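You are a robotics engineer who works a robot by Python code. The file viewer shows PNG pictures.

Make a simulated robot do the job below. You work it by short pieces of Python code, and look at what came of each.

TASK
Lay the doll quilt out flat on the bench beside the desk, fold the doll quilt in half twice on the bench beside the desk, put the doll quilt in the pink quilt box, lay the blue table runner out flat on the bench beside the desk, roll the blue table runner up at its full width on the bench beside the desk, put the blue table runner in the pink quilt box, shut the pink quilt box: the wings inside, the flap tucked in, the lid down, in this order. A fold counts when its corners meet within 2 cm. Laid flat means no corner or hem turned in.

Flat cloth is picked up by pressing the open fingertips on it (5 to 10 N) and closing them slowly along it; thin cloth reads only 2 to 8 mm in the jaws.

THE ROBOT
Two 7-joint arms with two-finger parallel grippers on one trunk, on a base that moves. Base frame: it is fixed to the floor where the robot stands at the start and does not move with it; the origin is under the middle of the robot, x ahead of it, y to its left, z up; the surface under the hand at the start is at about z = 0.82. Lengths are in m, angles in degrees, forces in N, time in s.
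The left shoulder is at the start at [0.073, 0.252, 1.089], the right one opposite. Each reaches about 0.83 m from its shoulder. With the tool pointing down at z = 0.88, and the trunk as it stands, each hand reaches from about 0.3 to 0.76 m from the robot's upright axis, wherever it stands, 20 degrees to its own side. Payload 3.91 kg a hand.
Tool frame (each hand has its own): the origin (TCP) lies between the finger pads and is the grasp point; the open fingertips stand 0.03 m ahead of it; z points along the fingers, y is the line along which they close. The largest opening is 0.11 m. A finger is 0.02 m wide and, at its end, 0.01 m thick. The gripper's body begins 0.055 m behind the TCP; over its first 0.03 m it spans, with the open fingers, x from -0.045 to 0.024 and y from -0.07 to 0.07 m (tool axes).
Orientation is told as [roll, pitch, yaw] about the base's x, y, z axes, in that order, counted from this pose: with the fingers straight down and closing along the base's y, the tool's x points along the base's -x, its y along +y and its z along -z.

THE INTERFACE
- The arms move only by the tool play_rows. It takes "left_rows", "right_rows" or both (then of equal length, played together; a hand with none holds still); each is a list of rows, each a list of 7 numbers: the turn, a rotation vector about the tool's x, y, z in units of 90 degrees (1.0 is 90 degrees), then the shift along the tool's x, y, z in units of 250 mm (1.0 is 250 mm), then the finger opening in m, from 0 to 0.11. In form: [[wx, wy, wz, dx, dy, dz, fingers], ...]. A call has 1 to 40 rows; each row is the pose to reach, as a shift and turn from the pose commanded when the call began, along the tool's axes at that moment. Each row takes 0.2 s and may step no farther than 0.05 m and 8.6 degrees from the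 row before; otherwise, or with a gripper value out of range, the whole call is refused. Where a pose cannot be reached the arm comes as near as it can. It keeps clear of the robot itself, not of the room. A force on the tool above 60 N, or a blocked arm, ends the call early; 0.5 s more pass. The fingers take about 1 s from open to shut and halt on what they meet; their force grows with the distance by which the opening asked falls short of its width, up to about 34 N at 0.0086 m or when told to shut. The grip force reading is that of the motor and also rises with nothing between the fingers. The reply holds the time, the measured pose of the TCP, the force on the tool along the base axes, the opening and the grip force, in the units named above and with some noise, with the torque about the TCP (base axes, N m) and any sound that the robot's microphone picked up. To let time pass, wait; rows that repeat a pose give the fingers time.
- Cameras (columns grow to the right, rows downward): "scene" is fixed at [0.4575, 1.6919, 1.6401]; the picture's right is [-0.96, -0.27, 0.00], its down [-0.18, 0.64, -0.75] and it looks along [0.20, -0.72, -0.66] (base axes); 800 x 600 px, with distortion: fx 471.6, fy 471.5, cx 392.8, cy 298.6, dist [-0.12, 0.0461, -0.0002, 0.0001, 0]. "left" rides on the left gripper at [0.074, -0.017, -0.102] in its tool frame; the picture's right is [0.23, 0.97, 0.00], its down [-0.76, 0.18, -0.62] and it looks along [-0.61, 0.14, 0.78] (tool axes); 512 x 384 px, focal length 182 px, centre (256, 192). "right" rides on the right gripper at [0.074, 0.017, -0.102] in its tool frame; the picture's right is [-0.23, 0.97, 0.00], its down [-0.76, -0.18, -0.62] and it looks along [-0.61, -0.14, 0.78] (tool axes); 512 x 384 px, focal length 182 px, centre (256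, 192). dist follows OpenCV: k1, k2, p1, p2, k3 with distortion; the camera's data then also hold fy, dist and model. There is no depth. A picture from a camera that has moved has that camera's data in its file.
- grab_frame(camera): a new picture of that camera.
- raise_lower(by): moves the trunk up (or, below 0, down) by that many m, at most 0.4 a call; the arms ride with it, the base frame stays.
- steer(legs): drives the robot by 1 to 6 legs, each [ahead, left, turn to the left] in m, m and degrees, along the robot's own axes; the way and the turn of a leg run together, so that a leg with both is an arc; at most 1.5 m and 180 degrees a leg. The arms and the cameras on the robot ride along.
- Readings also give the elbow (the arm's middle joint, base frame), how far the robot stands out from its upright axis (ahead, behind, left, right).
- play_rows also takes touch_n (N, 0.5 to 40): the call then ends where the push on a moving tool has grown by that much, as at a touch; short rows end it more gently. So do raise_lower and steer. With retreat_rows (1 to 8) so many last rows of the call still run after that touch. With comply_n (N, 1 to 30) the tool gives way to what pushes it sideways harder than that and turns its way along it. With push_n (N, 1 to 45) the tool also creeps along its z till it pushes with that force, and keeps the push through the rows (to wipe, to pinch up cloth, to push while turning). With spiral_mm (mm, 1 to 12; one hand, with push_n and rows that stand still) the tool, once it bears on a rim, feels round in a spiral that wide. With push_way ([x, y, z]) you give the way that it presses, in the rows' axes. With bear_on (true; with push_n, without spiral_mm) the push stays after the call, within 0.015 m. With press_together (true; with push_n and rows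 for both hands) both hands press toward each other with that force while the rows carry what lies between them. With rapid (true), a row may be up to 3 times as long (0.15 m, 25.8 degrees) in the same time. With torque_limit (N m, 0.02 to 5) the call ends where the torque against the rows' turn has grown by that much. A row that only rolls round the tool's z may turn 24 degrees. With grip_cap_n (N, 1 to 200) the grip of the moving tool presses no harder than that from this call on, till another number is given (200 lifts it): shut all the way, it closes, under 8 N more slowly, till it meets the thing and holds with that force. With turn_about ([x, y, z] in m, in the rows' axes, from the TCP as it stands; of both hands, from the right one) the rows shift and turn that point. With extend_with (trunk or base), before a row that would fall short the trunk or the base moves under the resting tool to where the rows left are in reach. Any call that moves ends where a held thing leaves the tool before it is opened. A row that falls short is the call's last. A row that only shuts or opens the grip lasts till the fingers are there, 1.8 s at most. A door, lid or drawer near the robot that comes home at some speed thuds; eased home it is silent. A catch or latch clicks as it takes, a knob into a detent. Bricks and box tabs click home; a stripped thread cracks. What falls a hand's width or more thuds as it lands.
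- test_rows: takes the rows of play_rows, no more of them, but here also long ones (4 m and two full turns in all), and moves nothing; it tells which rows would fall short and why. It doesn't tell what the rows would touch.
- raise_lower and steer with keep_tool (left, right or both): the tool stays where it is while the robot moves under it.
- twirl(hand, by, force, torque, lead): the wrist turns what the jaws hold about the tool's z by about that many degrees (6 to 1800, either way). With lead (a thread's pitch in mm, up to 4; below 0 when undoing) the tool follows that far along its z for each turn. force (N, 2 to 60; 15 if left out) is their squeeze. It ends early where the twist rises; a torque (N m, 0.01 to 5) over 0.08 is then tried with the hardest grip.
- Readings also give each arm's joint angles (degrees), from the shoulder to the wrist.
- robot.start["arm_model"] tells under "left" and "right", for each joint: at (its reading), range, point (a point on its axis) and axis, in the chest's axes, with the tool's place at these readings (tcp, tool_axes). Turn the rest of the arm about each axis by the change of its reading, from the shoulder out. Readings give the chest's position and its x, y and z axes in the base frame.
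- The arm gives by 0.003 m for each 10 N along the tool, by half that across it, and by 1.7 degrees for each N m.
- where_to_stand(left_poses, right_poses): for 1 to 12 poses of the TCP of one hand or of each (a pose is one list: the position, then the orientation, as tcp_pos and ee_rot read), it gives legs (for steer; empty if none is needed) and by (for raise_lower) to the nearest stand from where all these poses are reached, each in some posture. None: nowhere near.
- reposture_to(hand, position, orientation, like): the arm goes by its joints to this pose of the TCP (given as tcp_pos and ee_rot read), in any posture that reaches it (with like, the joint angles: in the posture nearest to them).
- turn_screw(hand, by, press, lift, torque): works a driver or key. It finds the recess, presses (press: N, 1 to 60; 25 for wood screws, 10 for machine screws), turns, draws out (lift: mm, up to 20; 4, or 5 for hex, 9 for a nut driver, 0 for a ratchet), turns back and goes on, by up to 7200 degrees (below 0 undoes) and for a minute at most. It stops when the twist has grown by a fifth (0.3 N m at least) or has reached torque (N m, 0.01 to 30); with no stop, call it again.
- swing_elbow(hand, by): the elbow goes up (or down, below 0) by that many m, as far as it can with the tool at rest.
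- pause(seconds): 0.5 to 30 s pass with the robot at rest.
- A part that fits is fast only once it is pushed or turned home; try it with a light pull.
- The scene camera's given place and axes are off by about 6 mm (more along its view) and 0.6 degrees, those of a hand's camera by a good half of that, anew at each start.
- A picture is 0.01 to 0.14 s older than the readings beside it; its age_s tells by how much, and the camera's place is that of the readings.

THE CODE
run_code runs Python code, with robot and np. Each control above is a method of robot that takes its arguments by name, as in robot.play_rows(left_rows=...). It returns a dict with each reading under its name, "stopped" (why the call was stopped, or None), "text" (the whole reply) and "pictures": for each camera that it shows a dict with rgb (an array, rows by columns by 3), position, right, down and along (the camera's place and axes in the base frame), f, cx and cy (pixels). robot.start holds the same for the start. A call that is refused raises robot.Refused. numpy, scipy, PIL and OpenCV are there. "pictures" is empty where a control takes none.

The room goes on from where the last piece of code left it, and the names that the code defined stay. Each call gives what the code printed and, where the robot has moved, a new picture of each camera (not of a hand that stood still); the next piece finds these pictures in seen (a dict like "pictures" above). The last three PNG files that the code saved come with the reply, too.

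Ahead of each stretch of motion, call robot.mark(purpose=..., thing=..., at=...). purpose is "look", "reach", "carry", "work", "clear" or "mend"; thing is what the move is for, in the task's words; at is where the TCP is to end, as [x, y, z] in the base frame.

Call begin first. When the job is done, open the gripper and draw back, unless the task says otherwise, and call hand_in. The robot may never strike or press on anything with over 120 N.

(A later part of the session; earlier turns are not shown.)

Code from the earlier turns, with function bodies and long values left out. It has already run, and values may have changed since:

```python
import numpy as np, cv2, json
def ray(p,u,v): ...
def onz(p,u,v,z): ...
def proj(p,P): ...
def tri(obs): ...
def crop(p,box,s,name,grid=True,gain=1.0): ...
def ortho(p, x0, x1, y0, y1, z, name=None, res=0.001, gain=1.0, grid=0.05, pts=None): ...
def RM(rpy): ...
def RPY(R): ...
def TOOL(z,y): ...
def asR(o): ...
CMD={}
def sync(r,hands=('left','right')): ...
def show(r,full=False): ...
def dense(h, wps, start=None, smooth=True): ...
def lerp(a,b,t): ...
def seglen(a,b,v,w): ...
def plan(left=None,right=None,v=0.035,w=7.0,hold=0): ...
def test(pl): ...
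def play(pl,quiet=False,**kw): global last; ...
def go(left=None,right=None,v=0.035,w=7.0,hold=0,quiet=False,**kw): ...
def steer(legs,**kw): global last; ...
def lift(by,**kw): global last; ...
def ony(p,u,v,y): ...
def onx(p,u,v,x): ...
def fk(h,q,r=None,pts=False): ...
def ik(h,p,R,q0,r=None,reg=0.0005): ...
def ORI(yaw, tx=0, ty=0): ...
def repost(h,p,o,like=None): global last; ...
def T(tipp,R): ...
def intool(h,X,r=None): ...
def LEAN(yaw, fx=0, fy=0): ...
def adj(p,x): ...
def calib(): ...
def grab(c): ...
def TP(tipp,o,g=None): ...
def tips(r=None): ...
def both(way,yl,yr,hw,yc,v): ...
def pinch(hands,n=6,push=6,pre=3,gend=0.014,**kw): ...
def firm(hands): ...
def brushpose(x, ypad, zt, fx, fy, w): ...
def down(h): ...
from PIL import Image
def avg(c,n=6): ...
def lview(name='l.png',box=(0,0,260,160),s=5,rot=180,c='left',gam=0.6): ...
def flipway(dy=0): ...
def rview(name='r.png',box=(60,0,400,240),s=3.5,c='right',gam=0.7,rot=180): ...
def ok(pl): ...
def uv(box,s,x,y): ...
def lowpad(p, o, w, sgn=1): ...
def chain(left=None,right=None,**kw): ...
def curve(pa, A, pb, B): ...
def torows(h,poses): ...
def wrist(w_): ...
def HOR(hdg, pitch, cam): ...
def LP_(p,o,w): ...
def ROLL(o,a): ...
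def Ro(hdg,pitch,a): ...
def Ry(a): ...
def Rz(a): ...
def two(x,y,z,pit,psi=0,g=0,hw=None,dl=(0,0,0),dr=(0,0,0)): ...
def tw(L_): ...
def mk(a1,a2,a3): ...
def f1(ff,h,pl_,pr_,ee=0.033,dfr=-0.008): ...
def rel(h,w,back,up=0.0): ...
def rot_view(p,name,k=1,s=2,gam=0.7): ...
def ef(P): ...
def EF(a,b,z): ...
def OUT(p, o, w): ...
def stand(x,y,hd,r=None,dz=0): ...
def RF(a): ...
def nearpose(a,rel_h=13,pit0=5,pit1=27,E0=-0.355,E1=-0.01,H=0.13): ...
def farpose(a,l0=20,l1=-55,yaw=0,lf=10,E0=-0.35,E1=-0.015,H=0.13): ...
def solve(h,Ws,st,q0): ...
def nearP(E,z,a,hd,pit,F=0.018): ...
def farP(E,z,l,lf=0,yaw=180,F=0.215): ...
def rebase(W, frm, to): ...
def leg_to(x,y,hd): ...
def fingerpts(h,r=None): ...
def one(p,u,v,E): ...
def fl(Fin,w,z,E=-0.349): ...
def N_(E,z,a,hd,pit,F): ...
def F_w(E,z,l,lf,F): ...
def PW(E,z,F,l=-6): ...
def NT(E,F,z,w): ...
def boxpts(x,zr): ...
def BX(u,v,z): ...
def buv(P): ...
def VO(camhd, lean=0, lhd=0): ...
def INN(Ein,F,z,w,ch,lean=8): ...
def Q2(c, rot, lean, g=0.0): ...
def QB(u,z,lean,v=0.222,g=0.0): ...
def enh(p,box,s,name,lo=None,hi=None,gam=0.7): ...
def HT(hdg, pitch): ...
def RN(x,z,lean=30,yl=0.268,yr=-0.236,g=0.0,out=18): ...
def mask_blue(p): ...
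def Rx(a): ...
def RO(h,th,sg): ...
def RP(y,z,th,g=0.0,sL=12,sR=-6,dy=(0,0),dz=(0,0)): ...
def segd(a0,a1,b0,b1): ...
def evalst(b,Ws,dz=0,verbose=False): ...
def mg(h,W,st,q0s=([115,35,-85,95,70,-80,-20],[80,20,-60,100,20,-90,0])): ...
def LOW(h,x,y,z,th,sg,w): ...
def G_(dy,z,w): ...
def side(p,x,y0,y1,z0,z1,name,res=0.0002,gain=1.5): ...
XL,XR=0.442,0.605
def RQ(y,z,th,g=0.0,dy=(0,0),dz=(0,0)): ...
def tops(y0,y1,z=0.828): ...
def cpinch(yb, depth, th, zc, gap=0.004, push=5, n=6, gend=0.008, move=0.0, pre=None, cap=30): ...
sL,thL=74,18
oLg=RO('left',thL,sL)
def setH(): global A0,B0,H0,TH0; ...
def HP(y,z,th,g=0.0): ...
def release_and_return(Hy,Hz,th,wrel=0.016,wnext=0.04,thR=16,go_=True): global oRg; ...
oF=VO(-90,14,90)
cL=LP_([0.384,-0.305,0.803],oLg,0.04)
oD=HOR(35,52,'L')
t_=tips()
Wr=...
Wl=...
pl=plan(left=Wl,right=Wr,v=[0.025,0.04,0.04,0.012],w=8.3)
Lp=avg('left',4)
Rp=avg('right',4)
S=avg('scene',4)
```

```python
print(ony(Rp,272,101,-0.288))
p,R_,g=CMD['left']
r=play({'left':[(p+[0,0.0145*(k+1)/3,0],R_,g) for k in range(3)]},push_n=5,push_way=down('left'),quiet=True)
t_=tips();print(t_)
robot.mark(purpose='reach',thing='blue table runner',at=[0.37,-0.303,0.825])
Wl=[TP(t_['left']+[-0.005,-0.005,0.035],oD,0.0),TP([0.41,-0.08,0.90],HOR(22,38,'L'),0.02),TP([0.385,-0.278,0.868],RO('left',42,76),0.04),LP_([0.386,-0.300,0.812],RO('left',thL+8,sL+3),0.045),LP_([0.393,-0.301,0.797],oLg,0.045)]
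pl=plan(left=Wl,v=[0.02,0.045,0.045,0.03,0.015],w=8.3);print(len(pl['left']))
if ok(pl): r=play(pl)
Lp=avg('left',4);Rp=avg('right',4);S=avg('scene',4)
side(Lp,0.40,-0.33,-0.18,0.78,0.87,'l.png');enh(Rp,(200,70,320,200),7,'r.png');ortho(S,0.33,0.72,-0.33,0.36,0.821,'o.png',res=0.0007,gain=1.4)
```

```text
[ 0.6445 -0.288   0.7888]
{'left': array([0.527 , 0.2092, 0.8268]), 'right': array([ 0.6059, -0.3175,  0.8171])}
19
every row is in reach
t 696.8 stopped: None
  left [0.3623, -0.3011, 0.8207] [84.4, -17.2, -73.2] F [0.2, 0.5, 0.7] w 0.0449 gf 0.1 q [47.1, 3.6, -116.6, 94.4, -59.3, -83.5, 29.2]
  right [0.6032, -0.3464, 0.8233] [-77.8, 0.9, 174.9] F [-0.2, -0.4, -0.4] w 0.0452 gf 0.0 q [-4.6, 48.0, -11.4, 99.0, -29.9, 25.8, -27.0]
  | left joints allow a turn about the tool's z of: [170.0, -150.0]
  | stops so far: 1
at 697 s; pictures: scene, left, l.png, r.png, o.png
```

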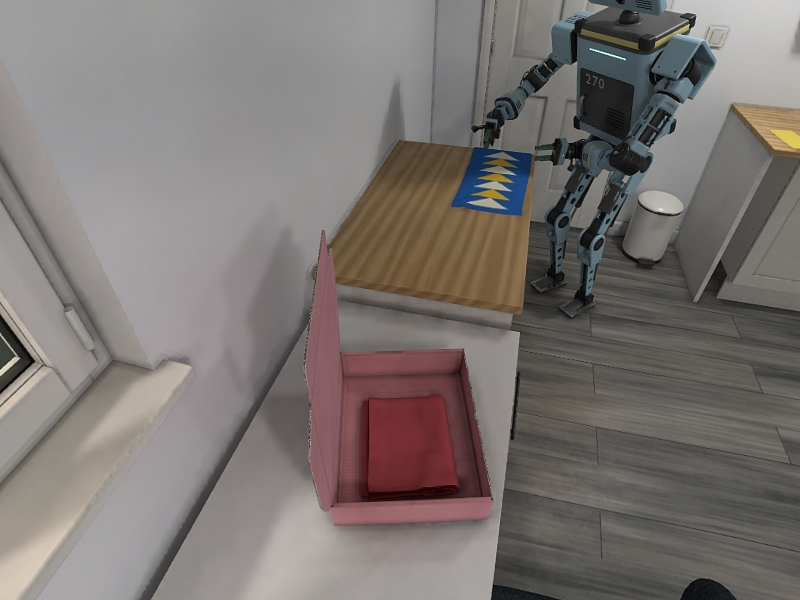

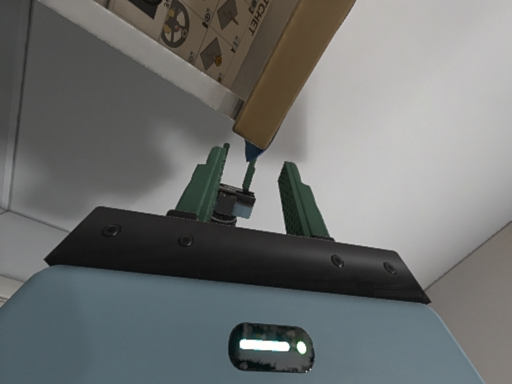

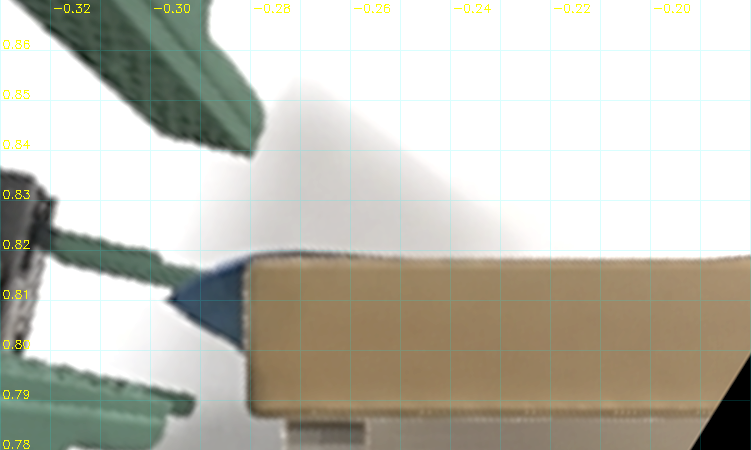

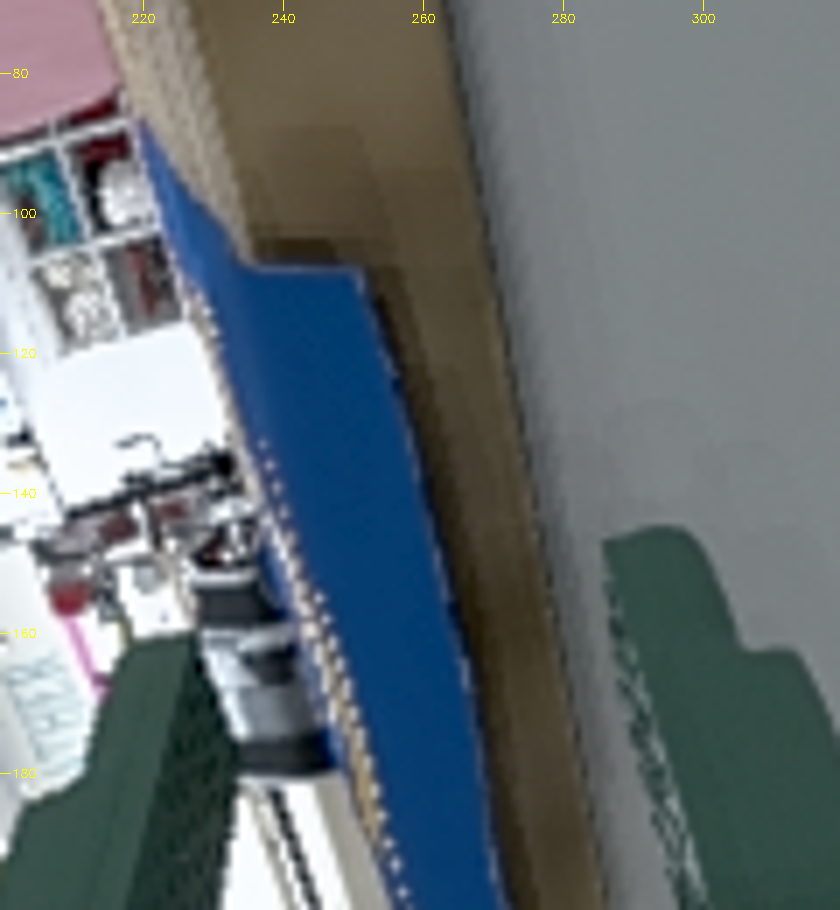

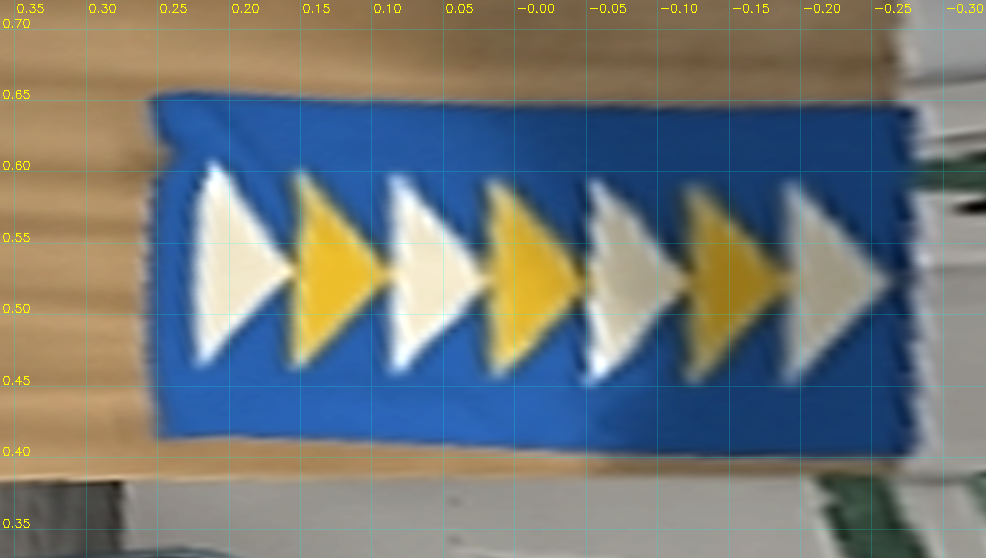

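```python
oRg=RO('right',12,5)
tL=np.array([0.452,-0.2930,0.797]);tR=np.array([0.605,-0.2835,0.796])
W=[G_(0,0.796,0.045),G_(0,0.806,0.038),G_(-0.0005,0.814,0.028),G_(-0.001,0.8195,0.016),G_(-0.001,0.8205,0.005),G_(-0.001,0.821,0.0)]
pl=plan(**tw(W),v=[0.014,0.006,0.006,0.006,0.004,0.004],hold=2);print(len(pl['left']))
robot.mark(purpose='reach',thing='blue table runner',at=[0.603,-0.314,0.828])
if ok(pl):
    r=play(pl,grip_cap_n=30)
    if min(r['left_finger_force'],r['right_finger_force'])>10:
        setH()
        W=[HP(-0.283,0.834,26),HP(-0.273,0.849,52),HP(-0.254,0.858,85),HP(-0.233,0.853,112),HP(-0.217,0.841,133)]
        robot.mark(purpose='work',thing='blue table runner',at=[0.603,-0.197,0.863])
        pl=plan(**tw(W),v=0.012,w=8,hold=1);print(len(pl['left']))
        if ok(pl): r=play(pl)
Lp=avg('left',4);Rp=avg('right',4)
side(Lp,0.40,-0.30,-0.15,0.80,0.89,'l.png');enh(Rp,(170,60,330,220),6,'r.png')
```

```text
14
every row is in reach
t 699.8 stopped: None
  left [0.4214, -0.3001, 0.8258] [84.4, -17.2, -73.2] F [-0.2, 0.4, 0.4] w 0.0018 gf 33.9 q [49.4, -1.8, -112.4, 86.8, -55.0, -78.1, 30.0]
  right [0.6022, -0.3126, 0.826] [-77.8, 1.1, 175.0] F [-0.2, -0.6, 0.7] w 0.002 gf 34.7 q [1.4, 47.4, -16.9, 99.0, -31.8, 21.7, -24.9]
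  | left joints allow a turn about the tool's z of: [140.0, -150.0]
  | right joints allow a turn about the tool's z of: [270.0, -170.0]
  | stops so far: 1
19
every row is in reach
t 704.6 stopped: None
  left [0.4213, -0.202, 0.8508] [-76.4, -38.8, 69.1] F [-0.4, 0.3, 0.5] w 0.0018 gf 33.7 q [35.2, 21.8, -71.6, 102.7, -31.6, -16.2, 108.5]
  right [0.6029, -0.1962, 0.861] [43.1, 3.7, -176.7] F [0.5, -0.5, 0.4] w 0.002 gf 33.9 q [98.0, 6.1, -125.8, 50.3, 100.9, -99.5, -94.5]
  | left joints allow a turn about the tool's z of: [360.0, -170.0]
  | right joints allow a turn about the tool's z of: [270.0, -70.0]
  | stops so far: 1
at 705 s; pictures: scene, right, left, l.png, r.png
```

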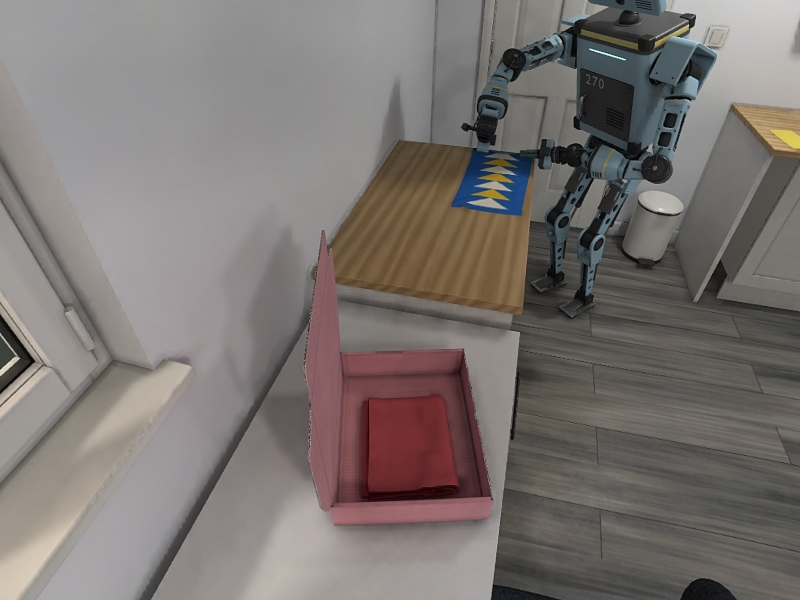

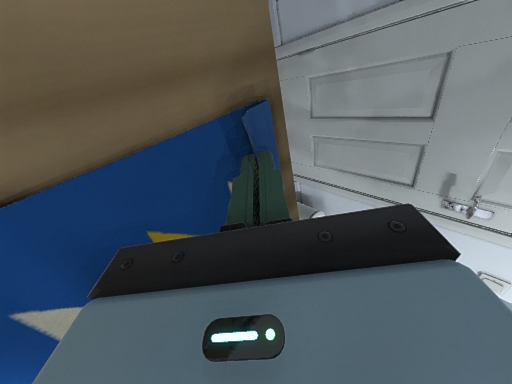

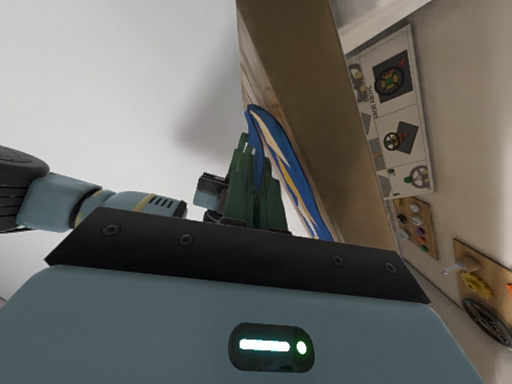

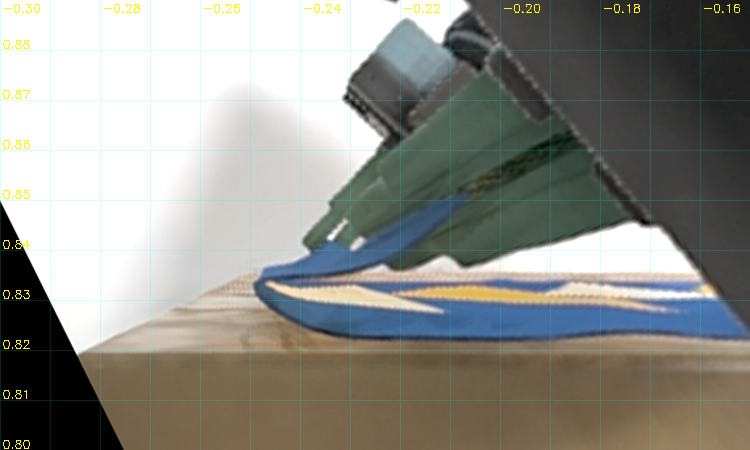

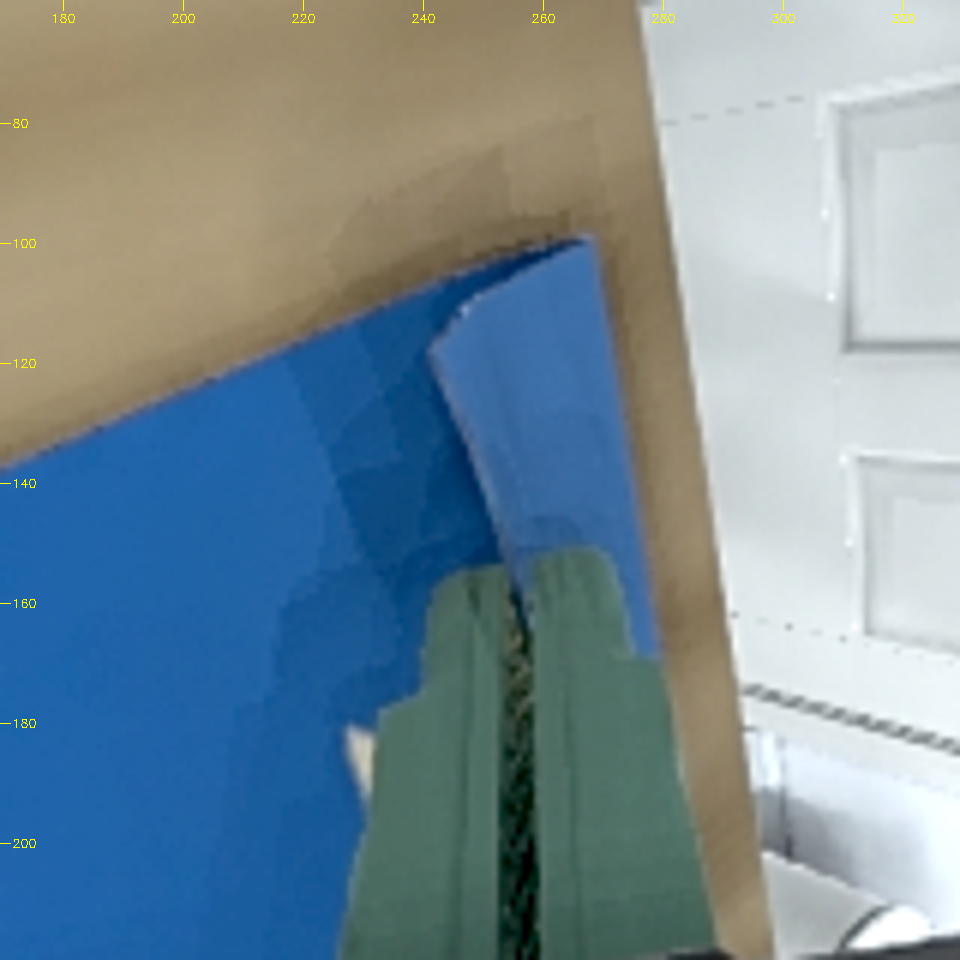

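```python
def rel_wps(wrel=0.015):
    (pL,RL,_),(pR,RR,_)=CMD['left'],CMD['right']
    upL=RL[:,1]*np.sign(RL[2,1]);upR=RR[:,1]*np.sign(RR[2,1]);a=pL+0.03*RL[:,2];b=pR+0.03*RR[:,2]
    Wl=[TP(a+upL*(wrel/2-0.001),RL,wrel),TP(a+upL*wrel/2-RL[:,2]*0.052+[0,0.003,0],RL,wrel+0.002)]
    Wr=[TP(b+upR*(wrel/2-0.001),RR,wrel),TP(b+upR*(wrel/2+0.001)-RR[:,2]*0.028+[0,0.002,0],RR,wrel+0.004)]
    return Wl,Wr
Wl,Wr=rel_wps()
e=RQ(-0.221,0.848,90,0.0)
Wl+=[TP([0.42,-0.208,0.88],RO('left',112,42),0.008),e[0]];Wr+=[TP([XR,-0.208,0.878],RO('right',108,0),0.008),e[1]]
robot.mark(purpose='work',thing='blue table runner',at=[0.44,-0.265,0.853])
pl=plan(left=Wl,right=Wr,v=[0.004,0.014,0.03,0.025],w=8);print(len(pl['left']))
if ok(pl): r=play(pl)
Lp=avg('left',4);Rp=avg('right',4);tops(-0.29,-0.13)
```

```text
18
every row is in reach
t 708.8 stopped: None
  left [0.4382, -0.2205, 0.8771] [-0.2, -5.8, -0.2] F [-0.1, -0.6, 0.3] w 0.0001 gf 25.6 q [101.9, -7.5, -113.6, 88.5, 81.3, -63.3, 55.1]
  right [0.607, -0.2194, 0.8751] [-0.1, -1.9, 179.7] F [0.0, -0.3, -0.1] w 0.0 gf 26.4 q [106.8, 39.0, -118.9, 93.6, 90.9, -61.3, -81.7]
  | left joints allow a turn about the tool's z of: [220.0, -120.0]
  | right joints allow a turn about the tool's z of: [250.0, -90.0]
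  | stops so far: 1
at 709 s; pictures: scene, right, left, tops.png
```

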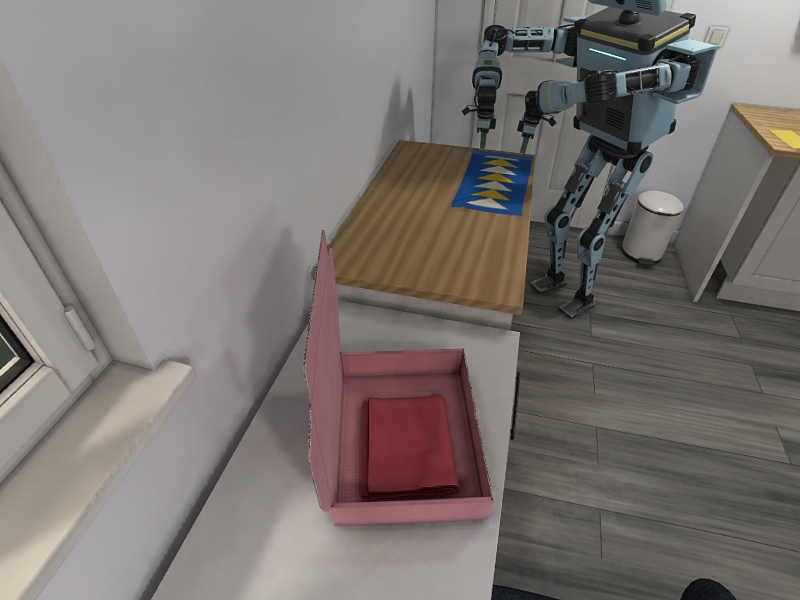

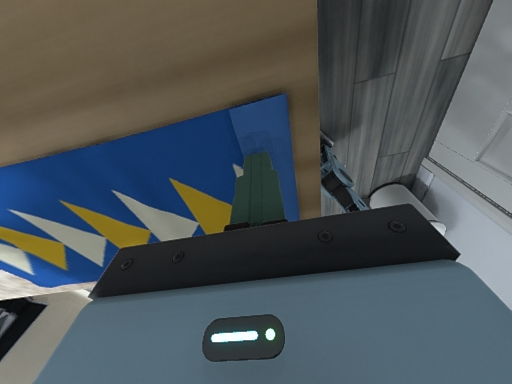

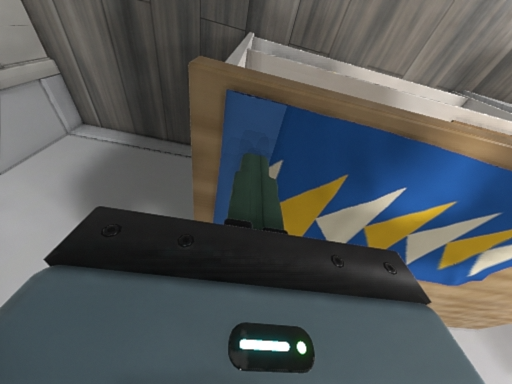

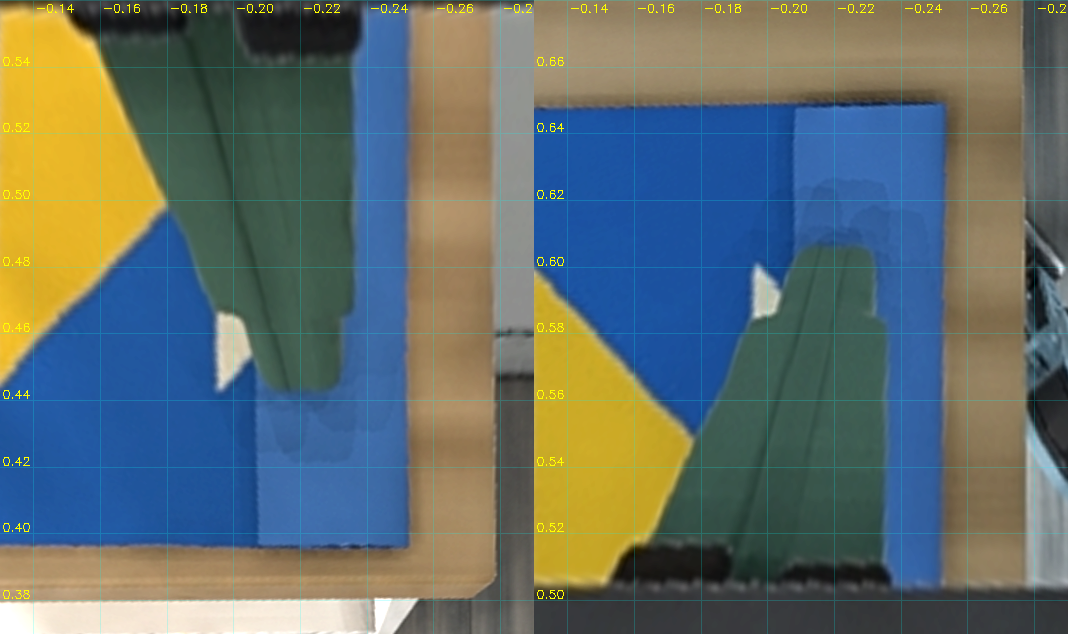

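```python
pl=plan(**tw([RQ(-0.219,0.827,90,0.0)]),v=0.011);play(pl,quiet=True)
rows={}
for h in('left','right'):
    p,R_,g=CMD[h];rows[h]=[(p,R_,0.0)]*4+[(p+[0,-0.044*(k+1)/6,0],R_,0.0) for k in range(6)]
r=play(rows,push_n=4,quiet=True);t_=tips();print(t_)
Lq=grab('left');Rq=grab('right')
a=ortho(Lq,0.37,0.56,-0.32,-0.2,0.828,None,res=0.0003,gain=1.7,grid=0.02);b=ortho(Rq,0.49,0.68,-0.32,-0.2,0.828,None,res=0.0003,gain=1.7,grid=0.02)
Image.fromarray(np.concatenate([a,b[:a.shape[0]]],1)).save('tops.png')
```

```text
{'left': array([ 0.4405, -0.2614,  0.8231]), 'right': array([ 0.6048, -0.2604,  0.8227])}
at 712 s; pictures: scene, right, left, tops.png
```

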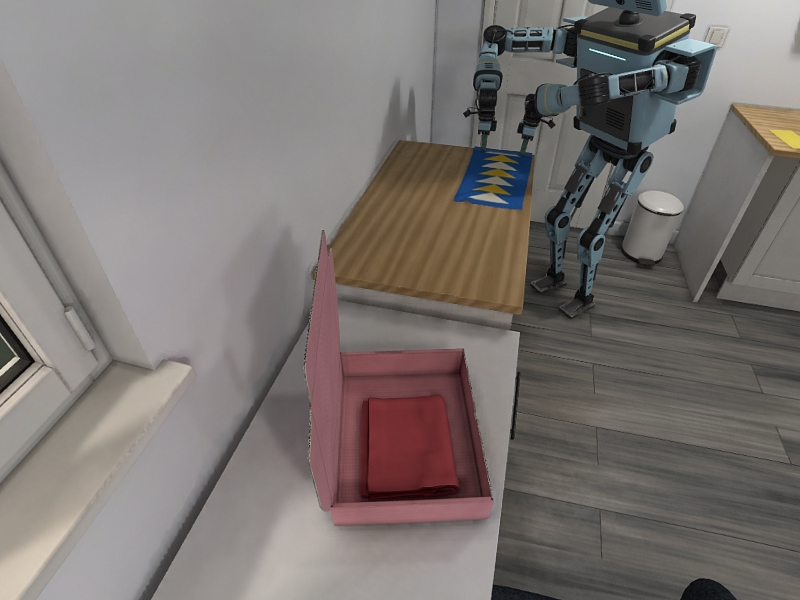

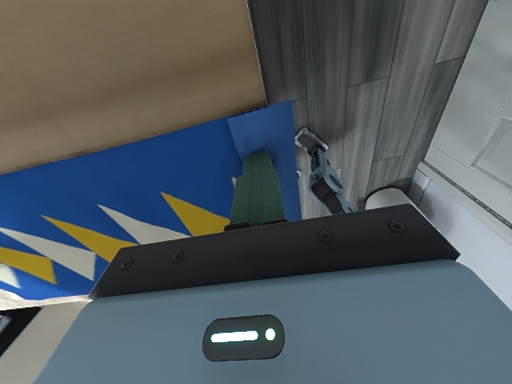

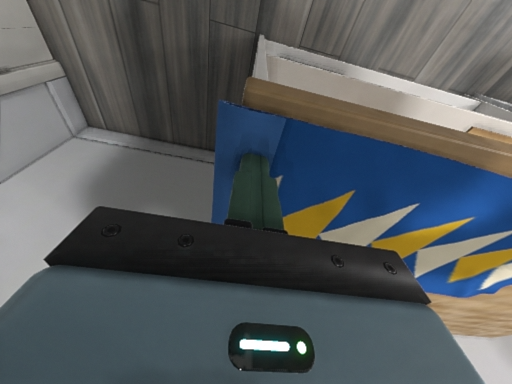

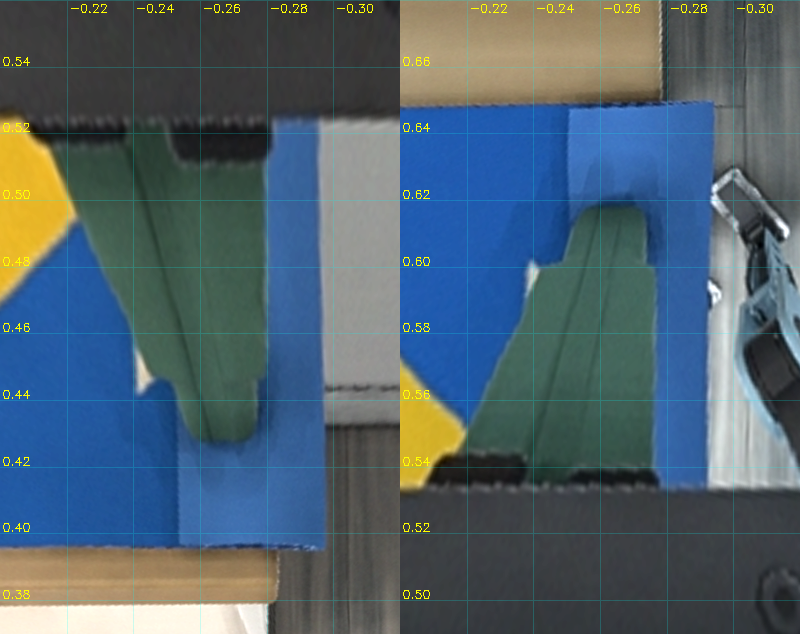

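```python
rows={h:[(CMD[h][0]+[0,-0.003,0],CMD[h][1],0.0)] for h in('left','right')}
r=play(rows,push_n=4,quiet=True);t_=tips()
robot.mark(purpose='reach',thing='blue table runner',at=[0.60,-0.315,0.826])
tR=np.array([0.605,-0.2835,0.804])
Wl=[TP(t_['left']+[0,0,0.025],RO('left',90,10),0.006),TP([0.395,-0.265,0.875],RO('left',62,58),0.03),LP_([0.388,-0.299,0.822],RO('left',thL+12,sL+3),0.038),LP_([0.40,-0.300,0.808],oLg,0.038)]
Wr=[TP(t_['right']+[0,0,0.025],RO('right',88,-2),0.006),TP([0.606,-0.305,0.868],RO('right',52,3),0.03),LP_([XR,-0.320,0.818],RO('right',22,5),0.038),LP_(tR+[0,-0.022,0],oRg,0.038)]
pl=plan(left=Wl,right=Wr,v=[0.015,0.03,0.03,0.02],w=8);print(len(pl['left']))
if ok(pl): r=play(pl)
Lp=avg('left',4);Rp=avg('right',4)
side(Lp,0.40,-0.33,-0.18,0.78,0.87,'l.png');enh(Rp,(200,70,320,200),7,'r.png')
```

```text
16
every row is in reach
t 717.3 stopped: None
  left [0.3709, -0.3025, 0.8282] [84.8, -17.1, -73.1] F [-0.5, -0.1, -0.5] w 0.0382 gf 0.0 q [68.5, -14.0, -141.1, 94.5, -32.1, -104.2, 48.4]
  right [0.6014, -0.3341, 0.828] [-77.8, 0.7, 175.1] F [1.1, 0.3, -0.6] w 0.038 gf 0.1 q [-1.6, 51.3, -16.6, 99.9, -22.1, 22.7, -32.3]
  | left joints allow a turn about the tool's z of: [20.0, -150.0]
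  | right joints allow a turn about the tool's z of: [270.0, -170.0]
  | stops so far: 1
at 717 s; pictures: scene, right, left, l.png, r.png
```

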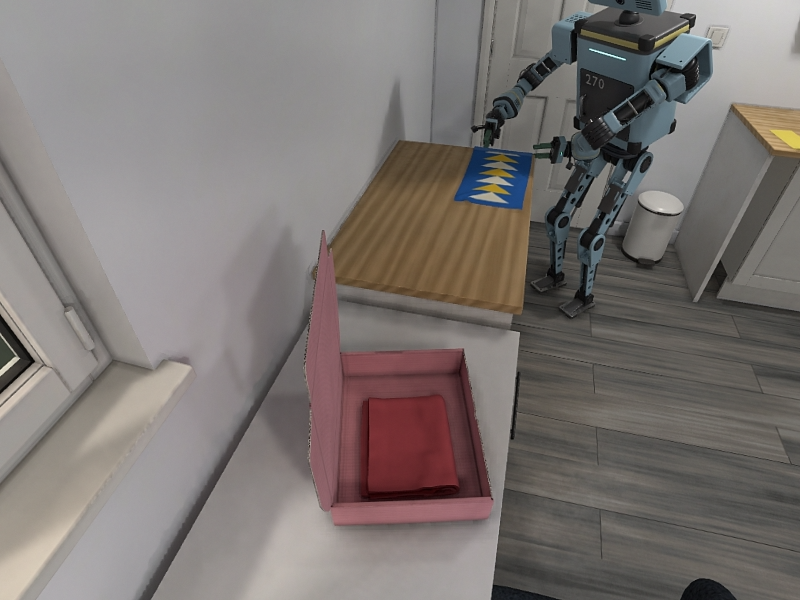

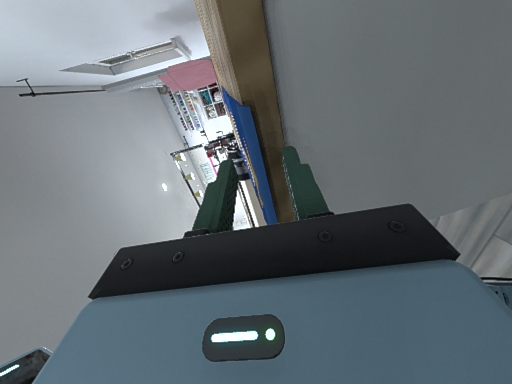

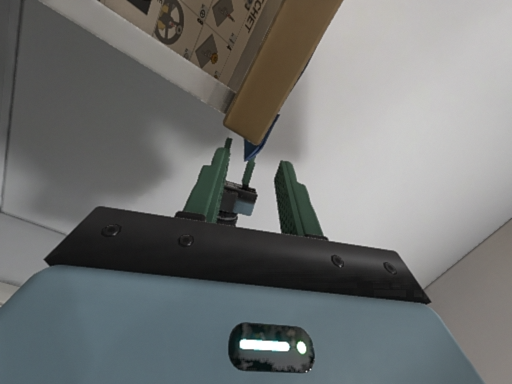

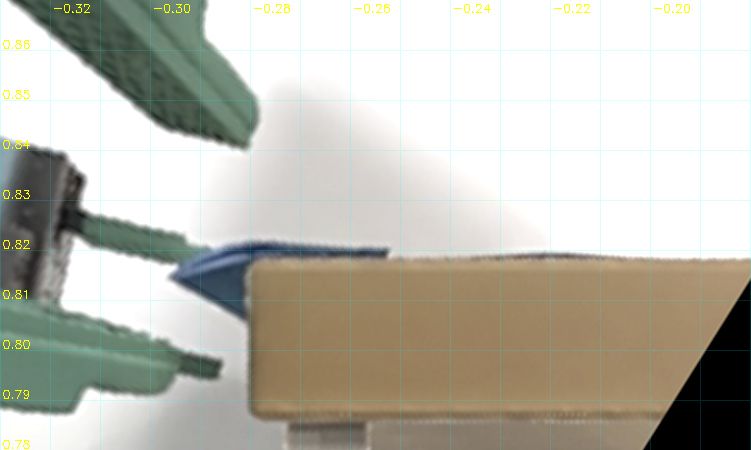

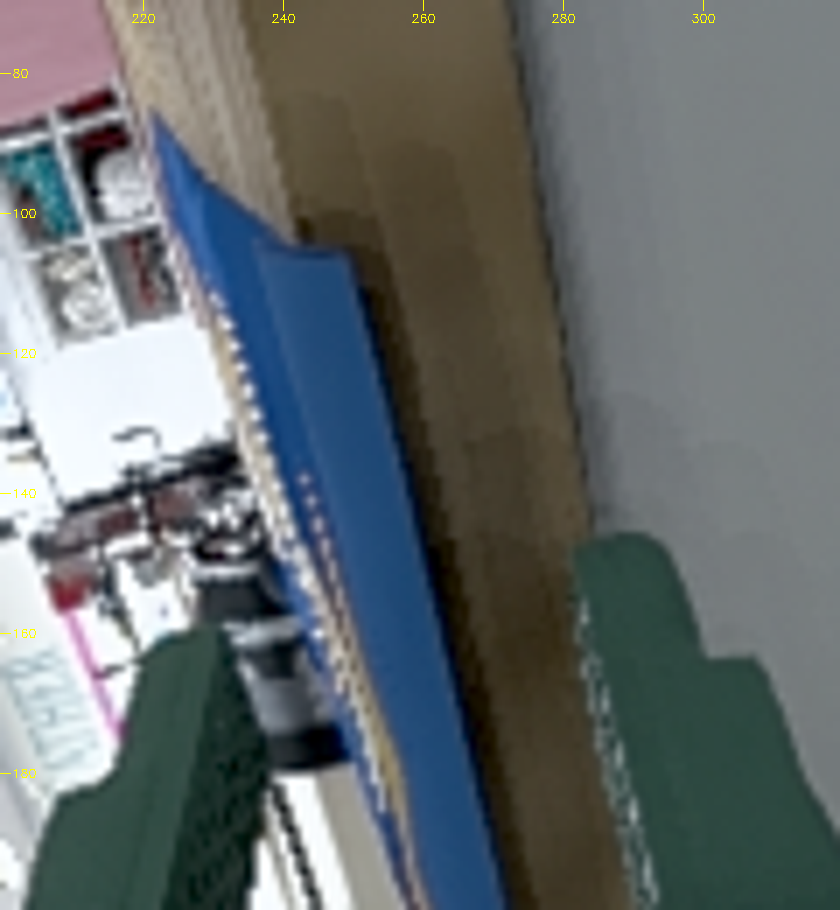

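```python
tL=np.array([0.452,-0.2930,0.806])
W=[G_(0,0.804,0.036),G_(0,0.813,0.026),G_(-0.0005,0.819,0.014),G_(-0.0005,0.8205,0.005),G_(-0.0005,0.8215,0.0)]
pl=plan(**tw(W),v=[0.014,0.006,0.006,0.004,0.004],hold=2)
if ok(pl):
    r=play(pl,grip_cap_n=30)
    if min(r['left_finger_force'],r['right_finger_force'])>10:
        setH();yh=-0.2515
        W=[HP(yh-rr*np.cos(np.radians(a)),0.823+rr*np.sin(np.radians(a)),th) for a,rr,th in[(22,0.034,28),(50,0.035,52),(80,0.036,78),(110,0.036,104),(132,0.035,122),(150,0.034,135)]]
        robot.mark(purpose='work',thing='blue table runner',at=[0.603,-0.20,0.861])
        pl=plan(**tw(W),v=0.012,w=8,hold=1);print(len(pl['left']))
        if ok(pl): r=play(pl)
Lp=avg('left',4);Rp=avg('right',4)
side(Lp,0.397,-0.30,-0.15,0.80,0.89,'l.png');enh(Rp,(170,60,330,220),6,'r.png')
```

```text
every row is in reach
t 719.4 stopped: None
  left [0.4227, -0.301, 0.8257] [84.6, -17.5, -73.0] F [0.1, -0.7, 0.5] w 0.0021 gf 33.8 q [59.0, -7.4, -124.2, 86.4, -44.3, -87.3, 38.0]
  right [0.6025, -0.3155, 0.8254] [-77.8, 0.8, 175.2] F [0.0, 0.5, -0.5] w 0.0023 gf 33.7 q [2.3, 50.4, -20.1, 99.0, -23.1, 21.0, -31.3]
  | left joints allow a turn about the tool's z of: [70.0, -150.0]
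  | right joints allow a turn about the tool's z of: [270.0, -170.0]
  | stops so far: 1
19
every row is in reach
t 724.3 stopped: None
  left [0.4223, -0.2092, 0.8502] [-77.7, -37.0, 70.1] F [0.7, 0.6, -0.5] w 0.0021 gf 34.3 q [42.4, 22.7, -81.2, 101.9, -47.4, -20.9, 132.3]
  right [0.6028, -0.2037, 0.8595] [45.4, 3.3, -176.6] F [-0.7, 0.1, 0.4] w 0.0023 gf 34.1 q [97.2, 6.0, -125.8, 50.1, 100.5, -101.5, -94.7]
  | left joints allow a turn about the tool's z of: [360.0, -170.0]
  | right joints allow a turn about the tool's z of: [270.0, -70.0]
  | stops so far: 1
at 724 s; pictures: scene, right, left, l.png, r.png
```

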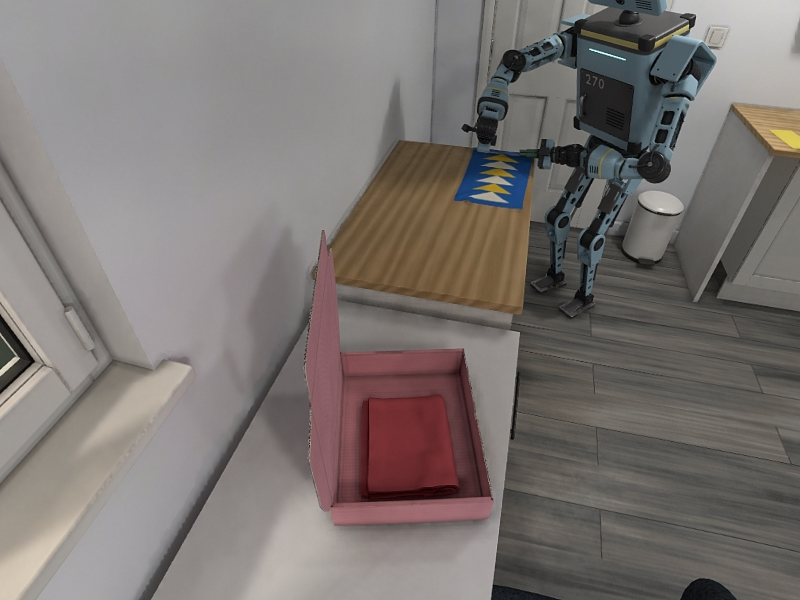

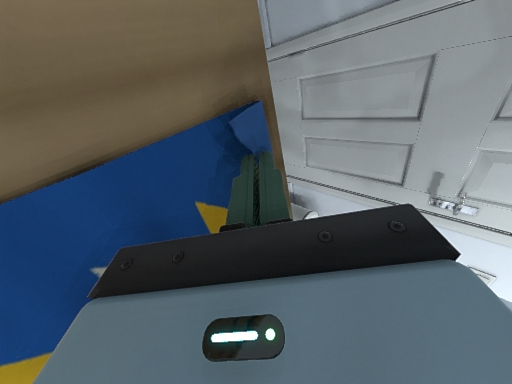

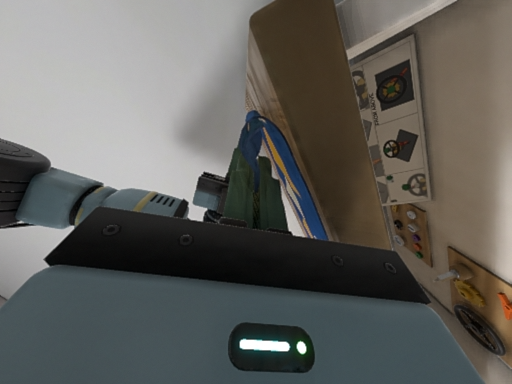

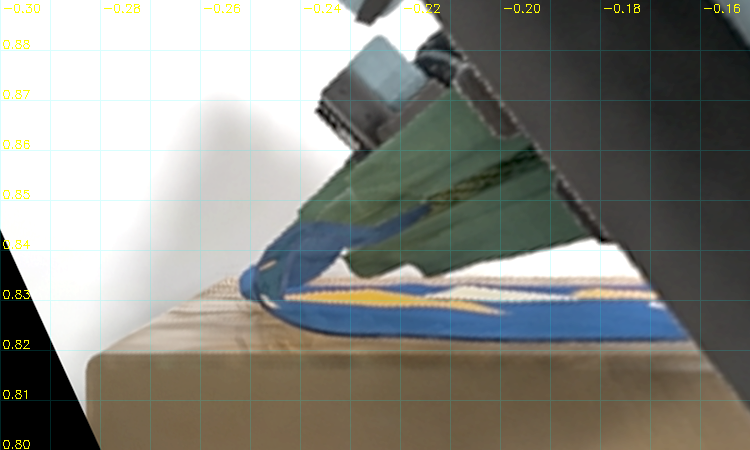

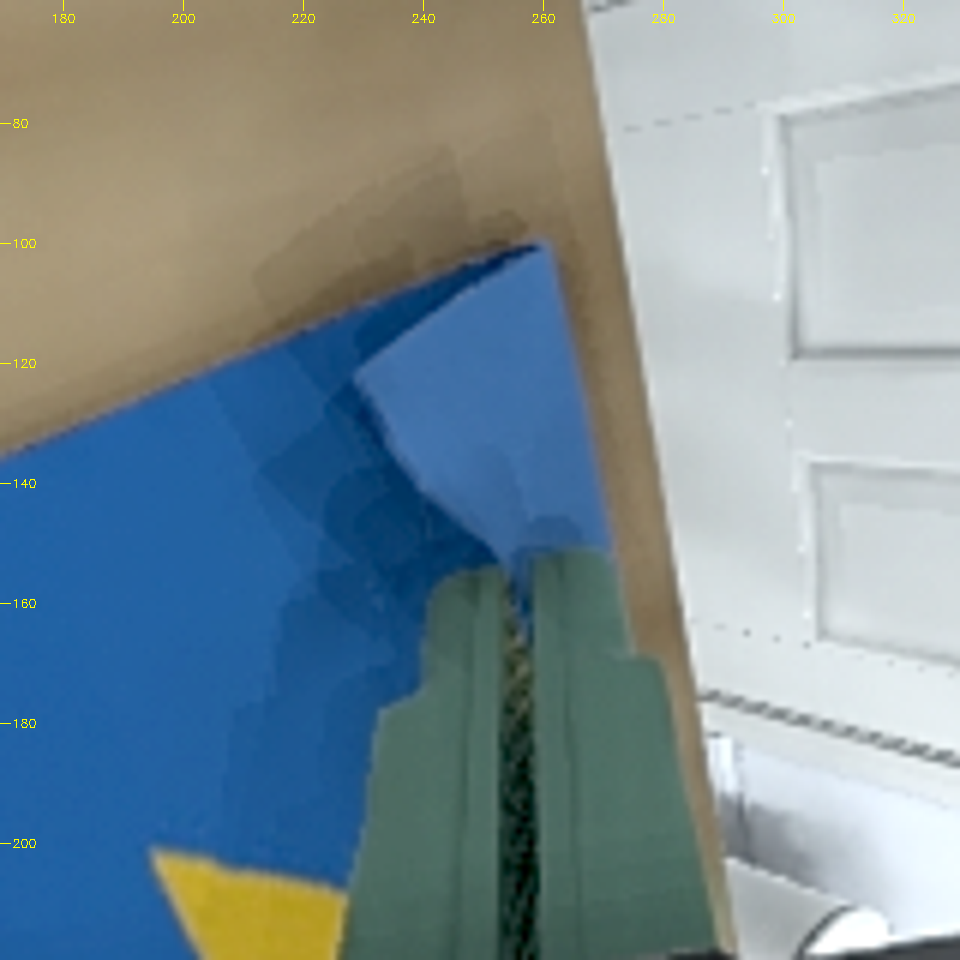

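```python
Wl,Wr=rel_wps()
Wr[1]=TP(Wr[1][0]+0.03*Wr[1][1][:,2]+[0,0,0.008],RO('right',125,3),0.02)
pl=plan(left=Wl,right=Wr,v=[0.004,0.014],w=8);print(len(pl['left']))
if ok(pl): r=play(pl)
Lp=avg('left',6);Rp=avg('right',4)
side(Lp,0.397,-0.29,-0.17,0.81,0.86,'l.png',res=0.0001);ortho(Rp,0.40,0.68,-0.30,-0.14,0.826,'r.png',res=0.0003,gain=1.6,grid=0.02)
```

```text
6
every row is in reach
t 726.3 stopped: None
  left [0.3725, -0.1978, 0.8671] [-77.4, -37.0, 69.8] F [0.2, -0.5, 0.0] w 0.0175 gf 0.1 q [40.9, 31.1, -82.6, 112.2, -47.6, -23.5, 131.8]
  right [0.6012, -0.191, 0.8957] [35.5, 2.2, -177.9] F [-0.6, -0.3, 0.1] w 0.0205 gf 0.0 q [103.5, 13.0, -120.9, 62.5, 101.1, -96.7, -89.8]
  | left joints allow a turn about the tool's z of: [350.0, -170.0]
  | right joints allow a turn about the tool's z of: [260.0, -80.0]
  | stops so far: 1
at 726 s; pictures: scene, right, left, l.png, r.png
```

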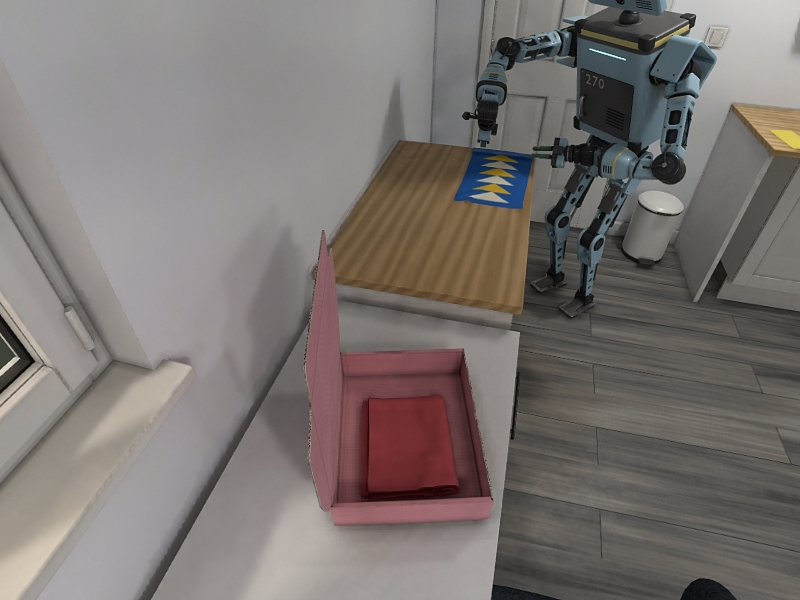

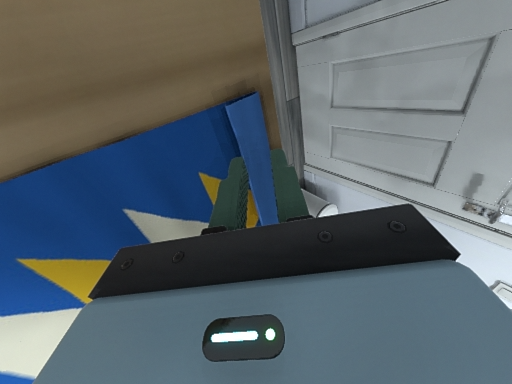

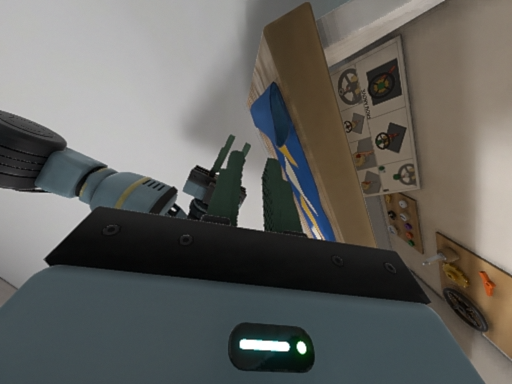

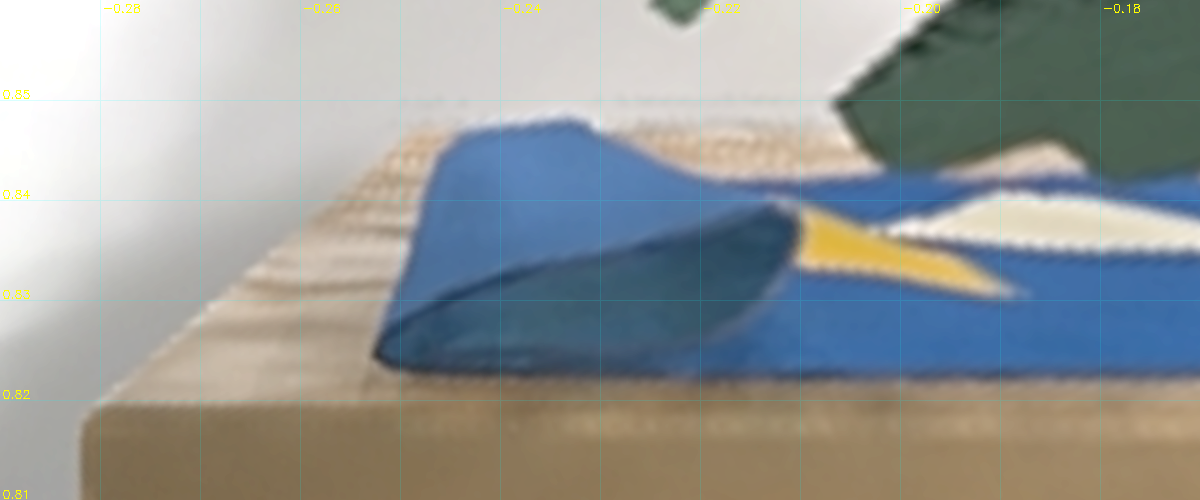

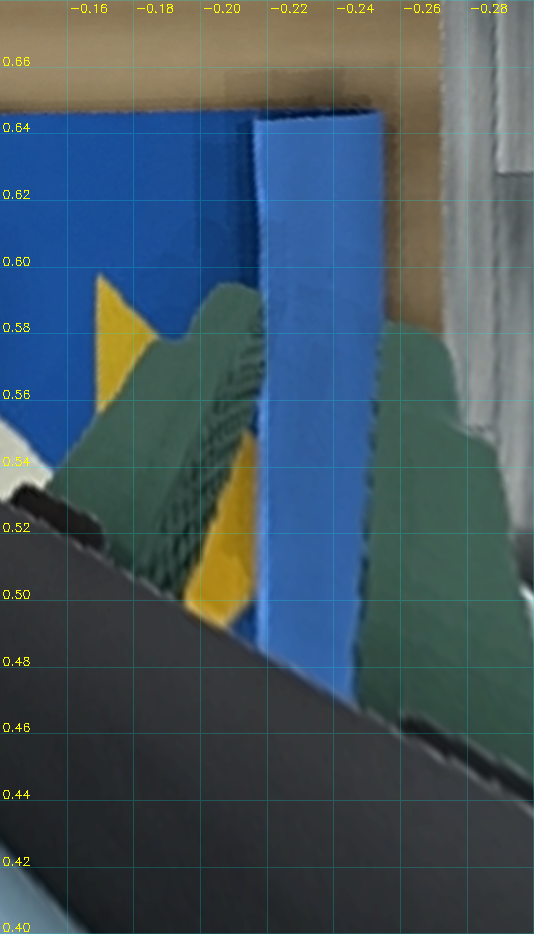

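```python
XL,XR=0.449,0.596
SL,SR=5,-3
def PS(y,z,th=84,w=0.07,dy=(0,0)):
    return tuple(LP_([x,y+d,z],RO(h,th,s),w) for h,x,s,d in(('left',XL,SL,dy[0]),('right',XR,SR,dy[1])))
e=PS(-0.262,0.845);e2=PS(-0.260,0.8225)
Wl=[TP([0.42,-0.21,0.885],RO('left',112,42),0.04),e[0],e2[0]];Wr=[TP([XR,-0.215,0.885],RO('right',105,0),0.045),e[1],e2[1]]
robot.mark(purpose='work',thing='blue table runner',at=[0.45,-0.145,0.87])
pl=plan(left=Wl,right=Wr,v=[0.03,0.03,0.01],w=8,hold=1);print(len(pl['left']))
if ok(pl): r=play(pl)
Lp=avg('left',4);Rp=avg('right',4);tops(-0.29,-0.13);print(fingerpts('left'),fingerpts('right'))
```

```text
16
every row is in reach
t 729.9 stopped: None
  left [0.446, -0.2284, 0.8549] [5.6, -4.9, -0.3] F [0.1, 0.8, 0.0] w 0.0702 gf 0.1 q [101.1, -13.9, -117.4, 82.6, 80.4, -65.2, 57.0]
  right [0.5971, -0.2303, 0.854] [-5.4, -3.4, -179.9] F [-0.7, 0.1, 0.8] w 0.0701 gf 0.1 q [102.2, 43.6, -116.4, 97.5, 85.5, -55.9, -80.6]
  | left joints allow a turn about the tool's z of: [230.0, -140.0]
  | right joints allow a turn about the tool's z of: [250.0, -90.0]
  | stops so far: 1
{(1, 1): array([ 0.4385, -0.1905,  0.8277]), (1, -1): array([ 0.4387, -0.2604,  0.8209]), (-1, 1): array([ 0.4584, -0.1906,  0.8294]), (-1, -1): array([ 0.4586, -0.2605,  0.8226])} {(1, 1): array([ 0.6052, -0.2624,  0.8203]), (1, -1): array([ 0.6054, -0.1926,  0.8269]), (-1, 1): array([ 0.5852, -0.2624,  0.8215]), (-1, -1): array([ 0.5855, -0.1926,  0.8281])}
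at 730 s; pictures: scene, right, left, tops.png
```

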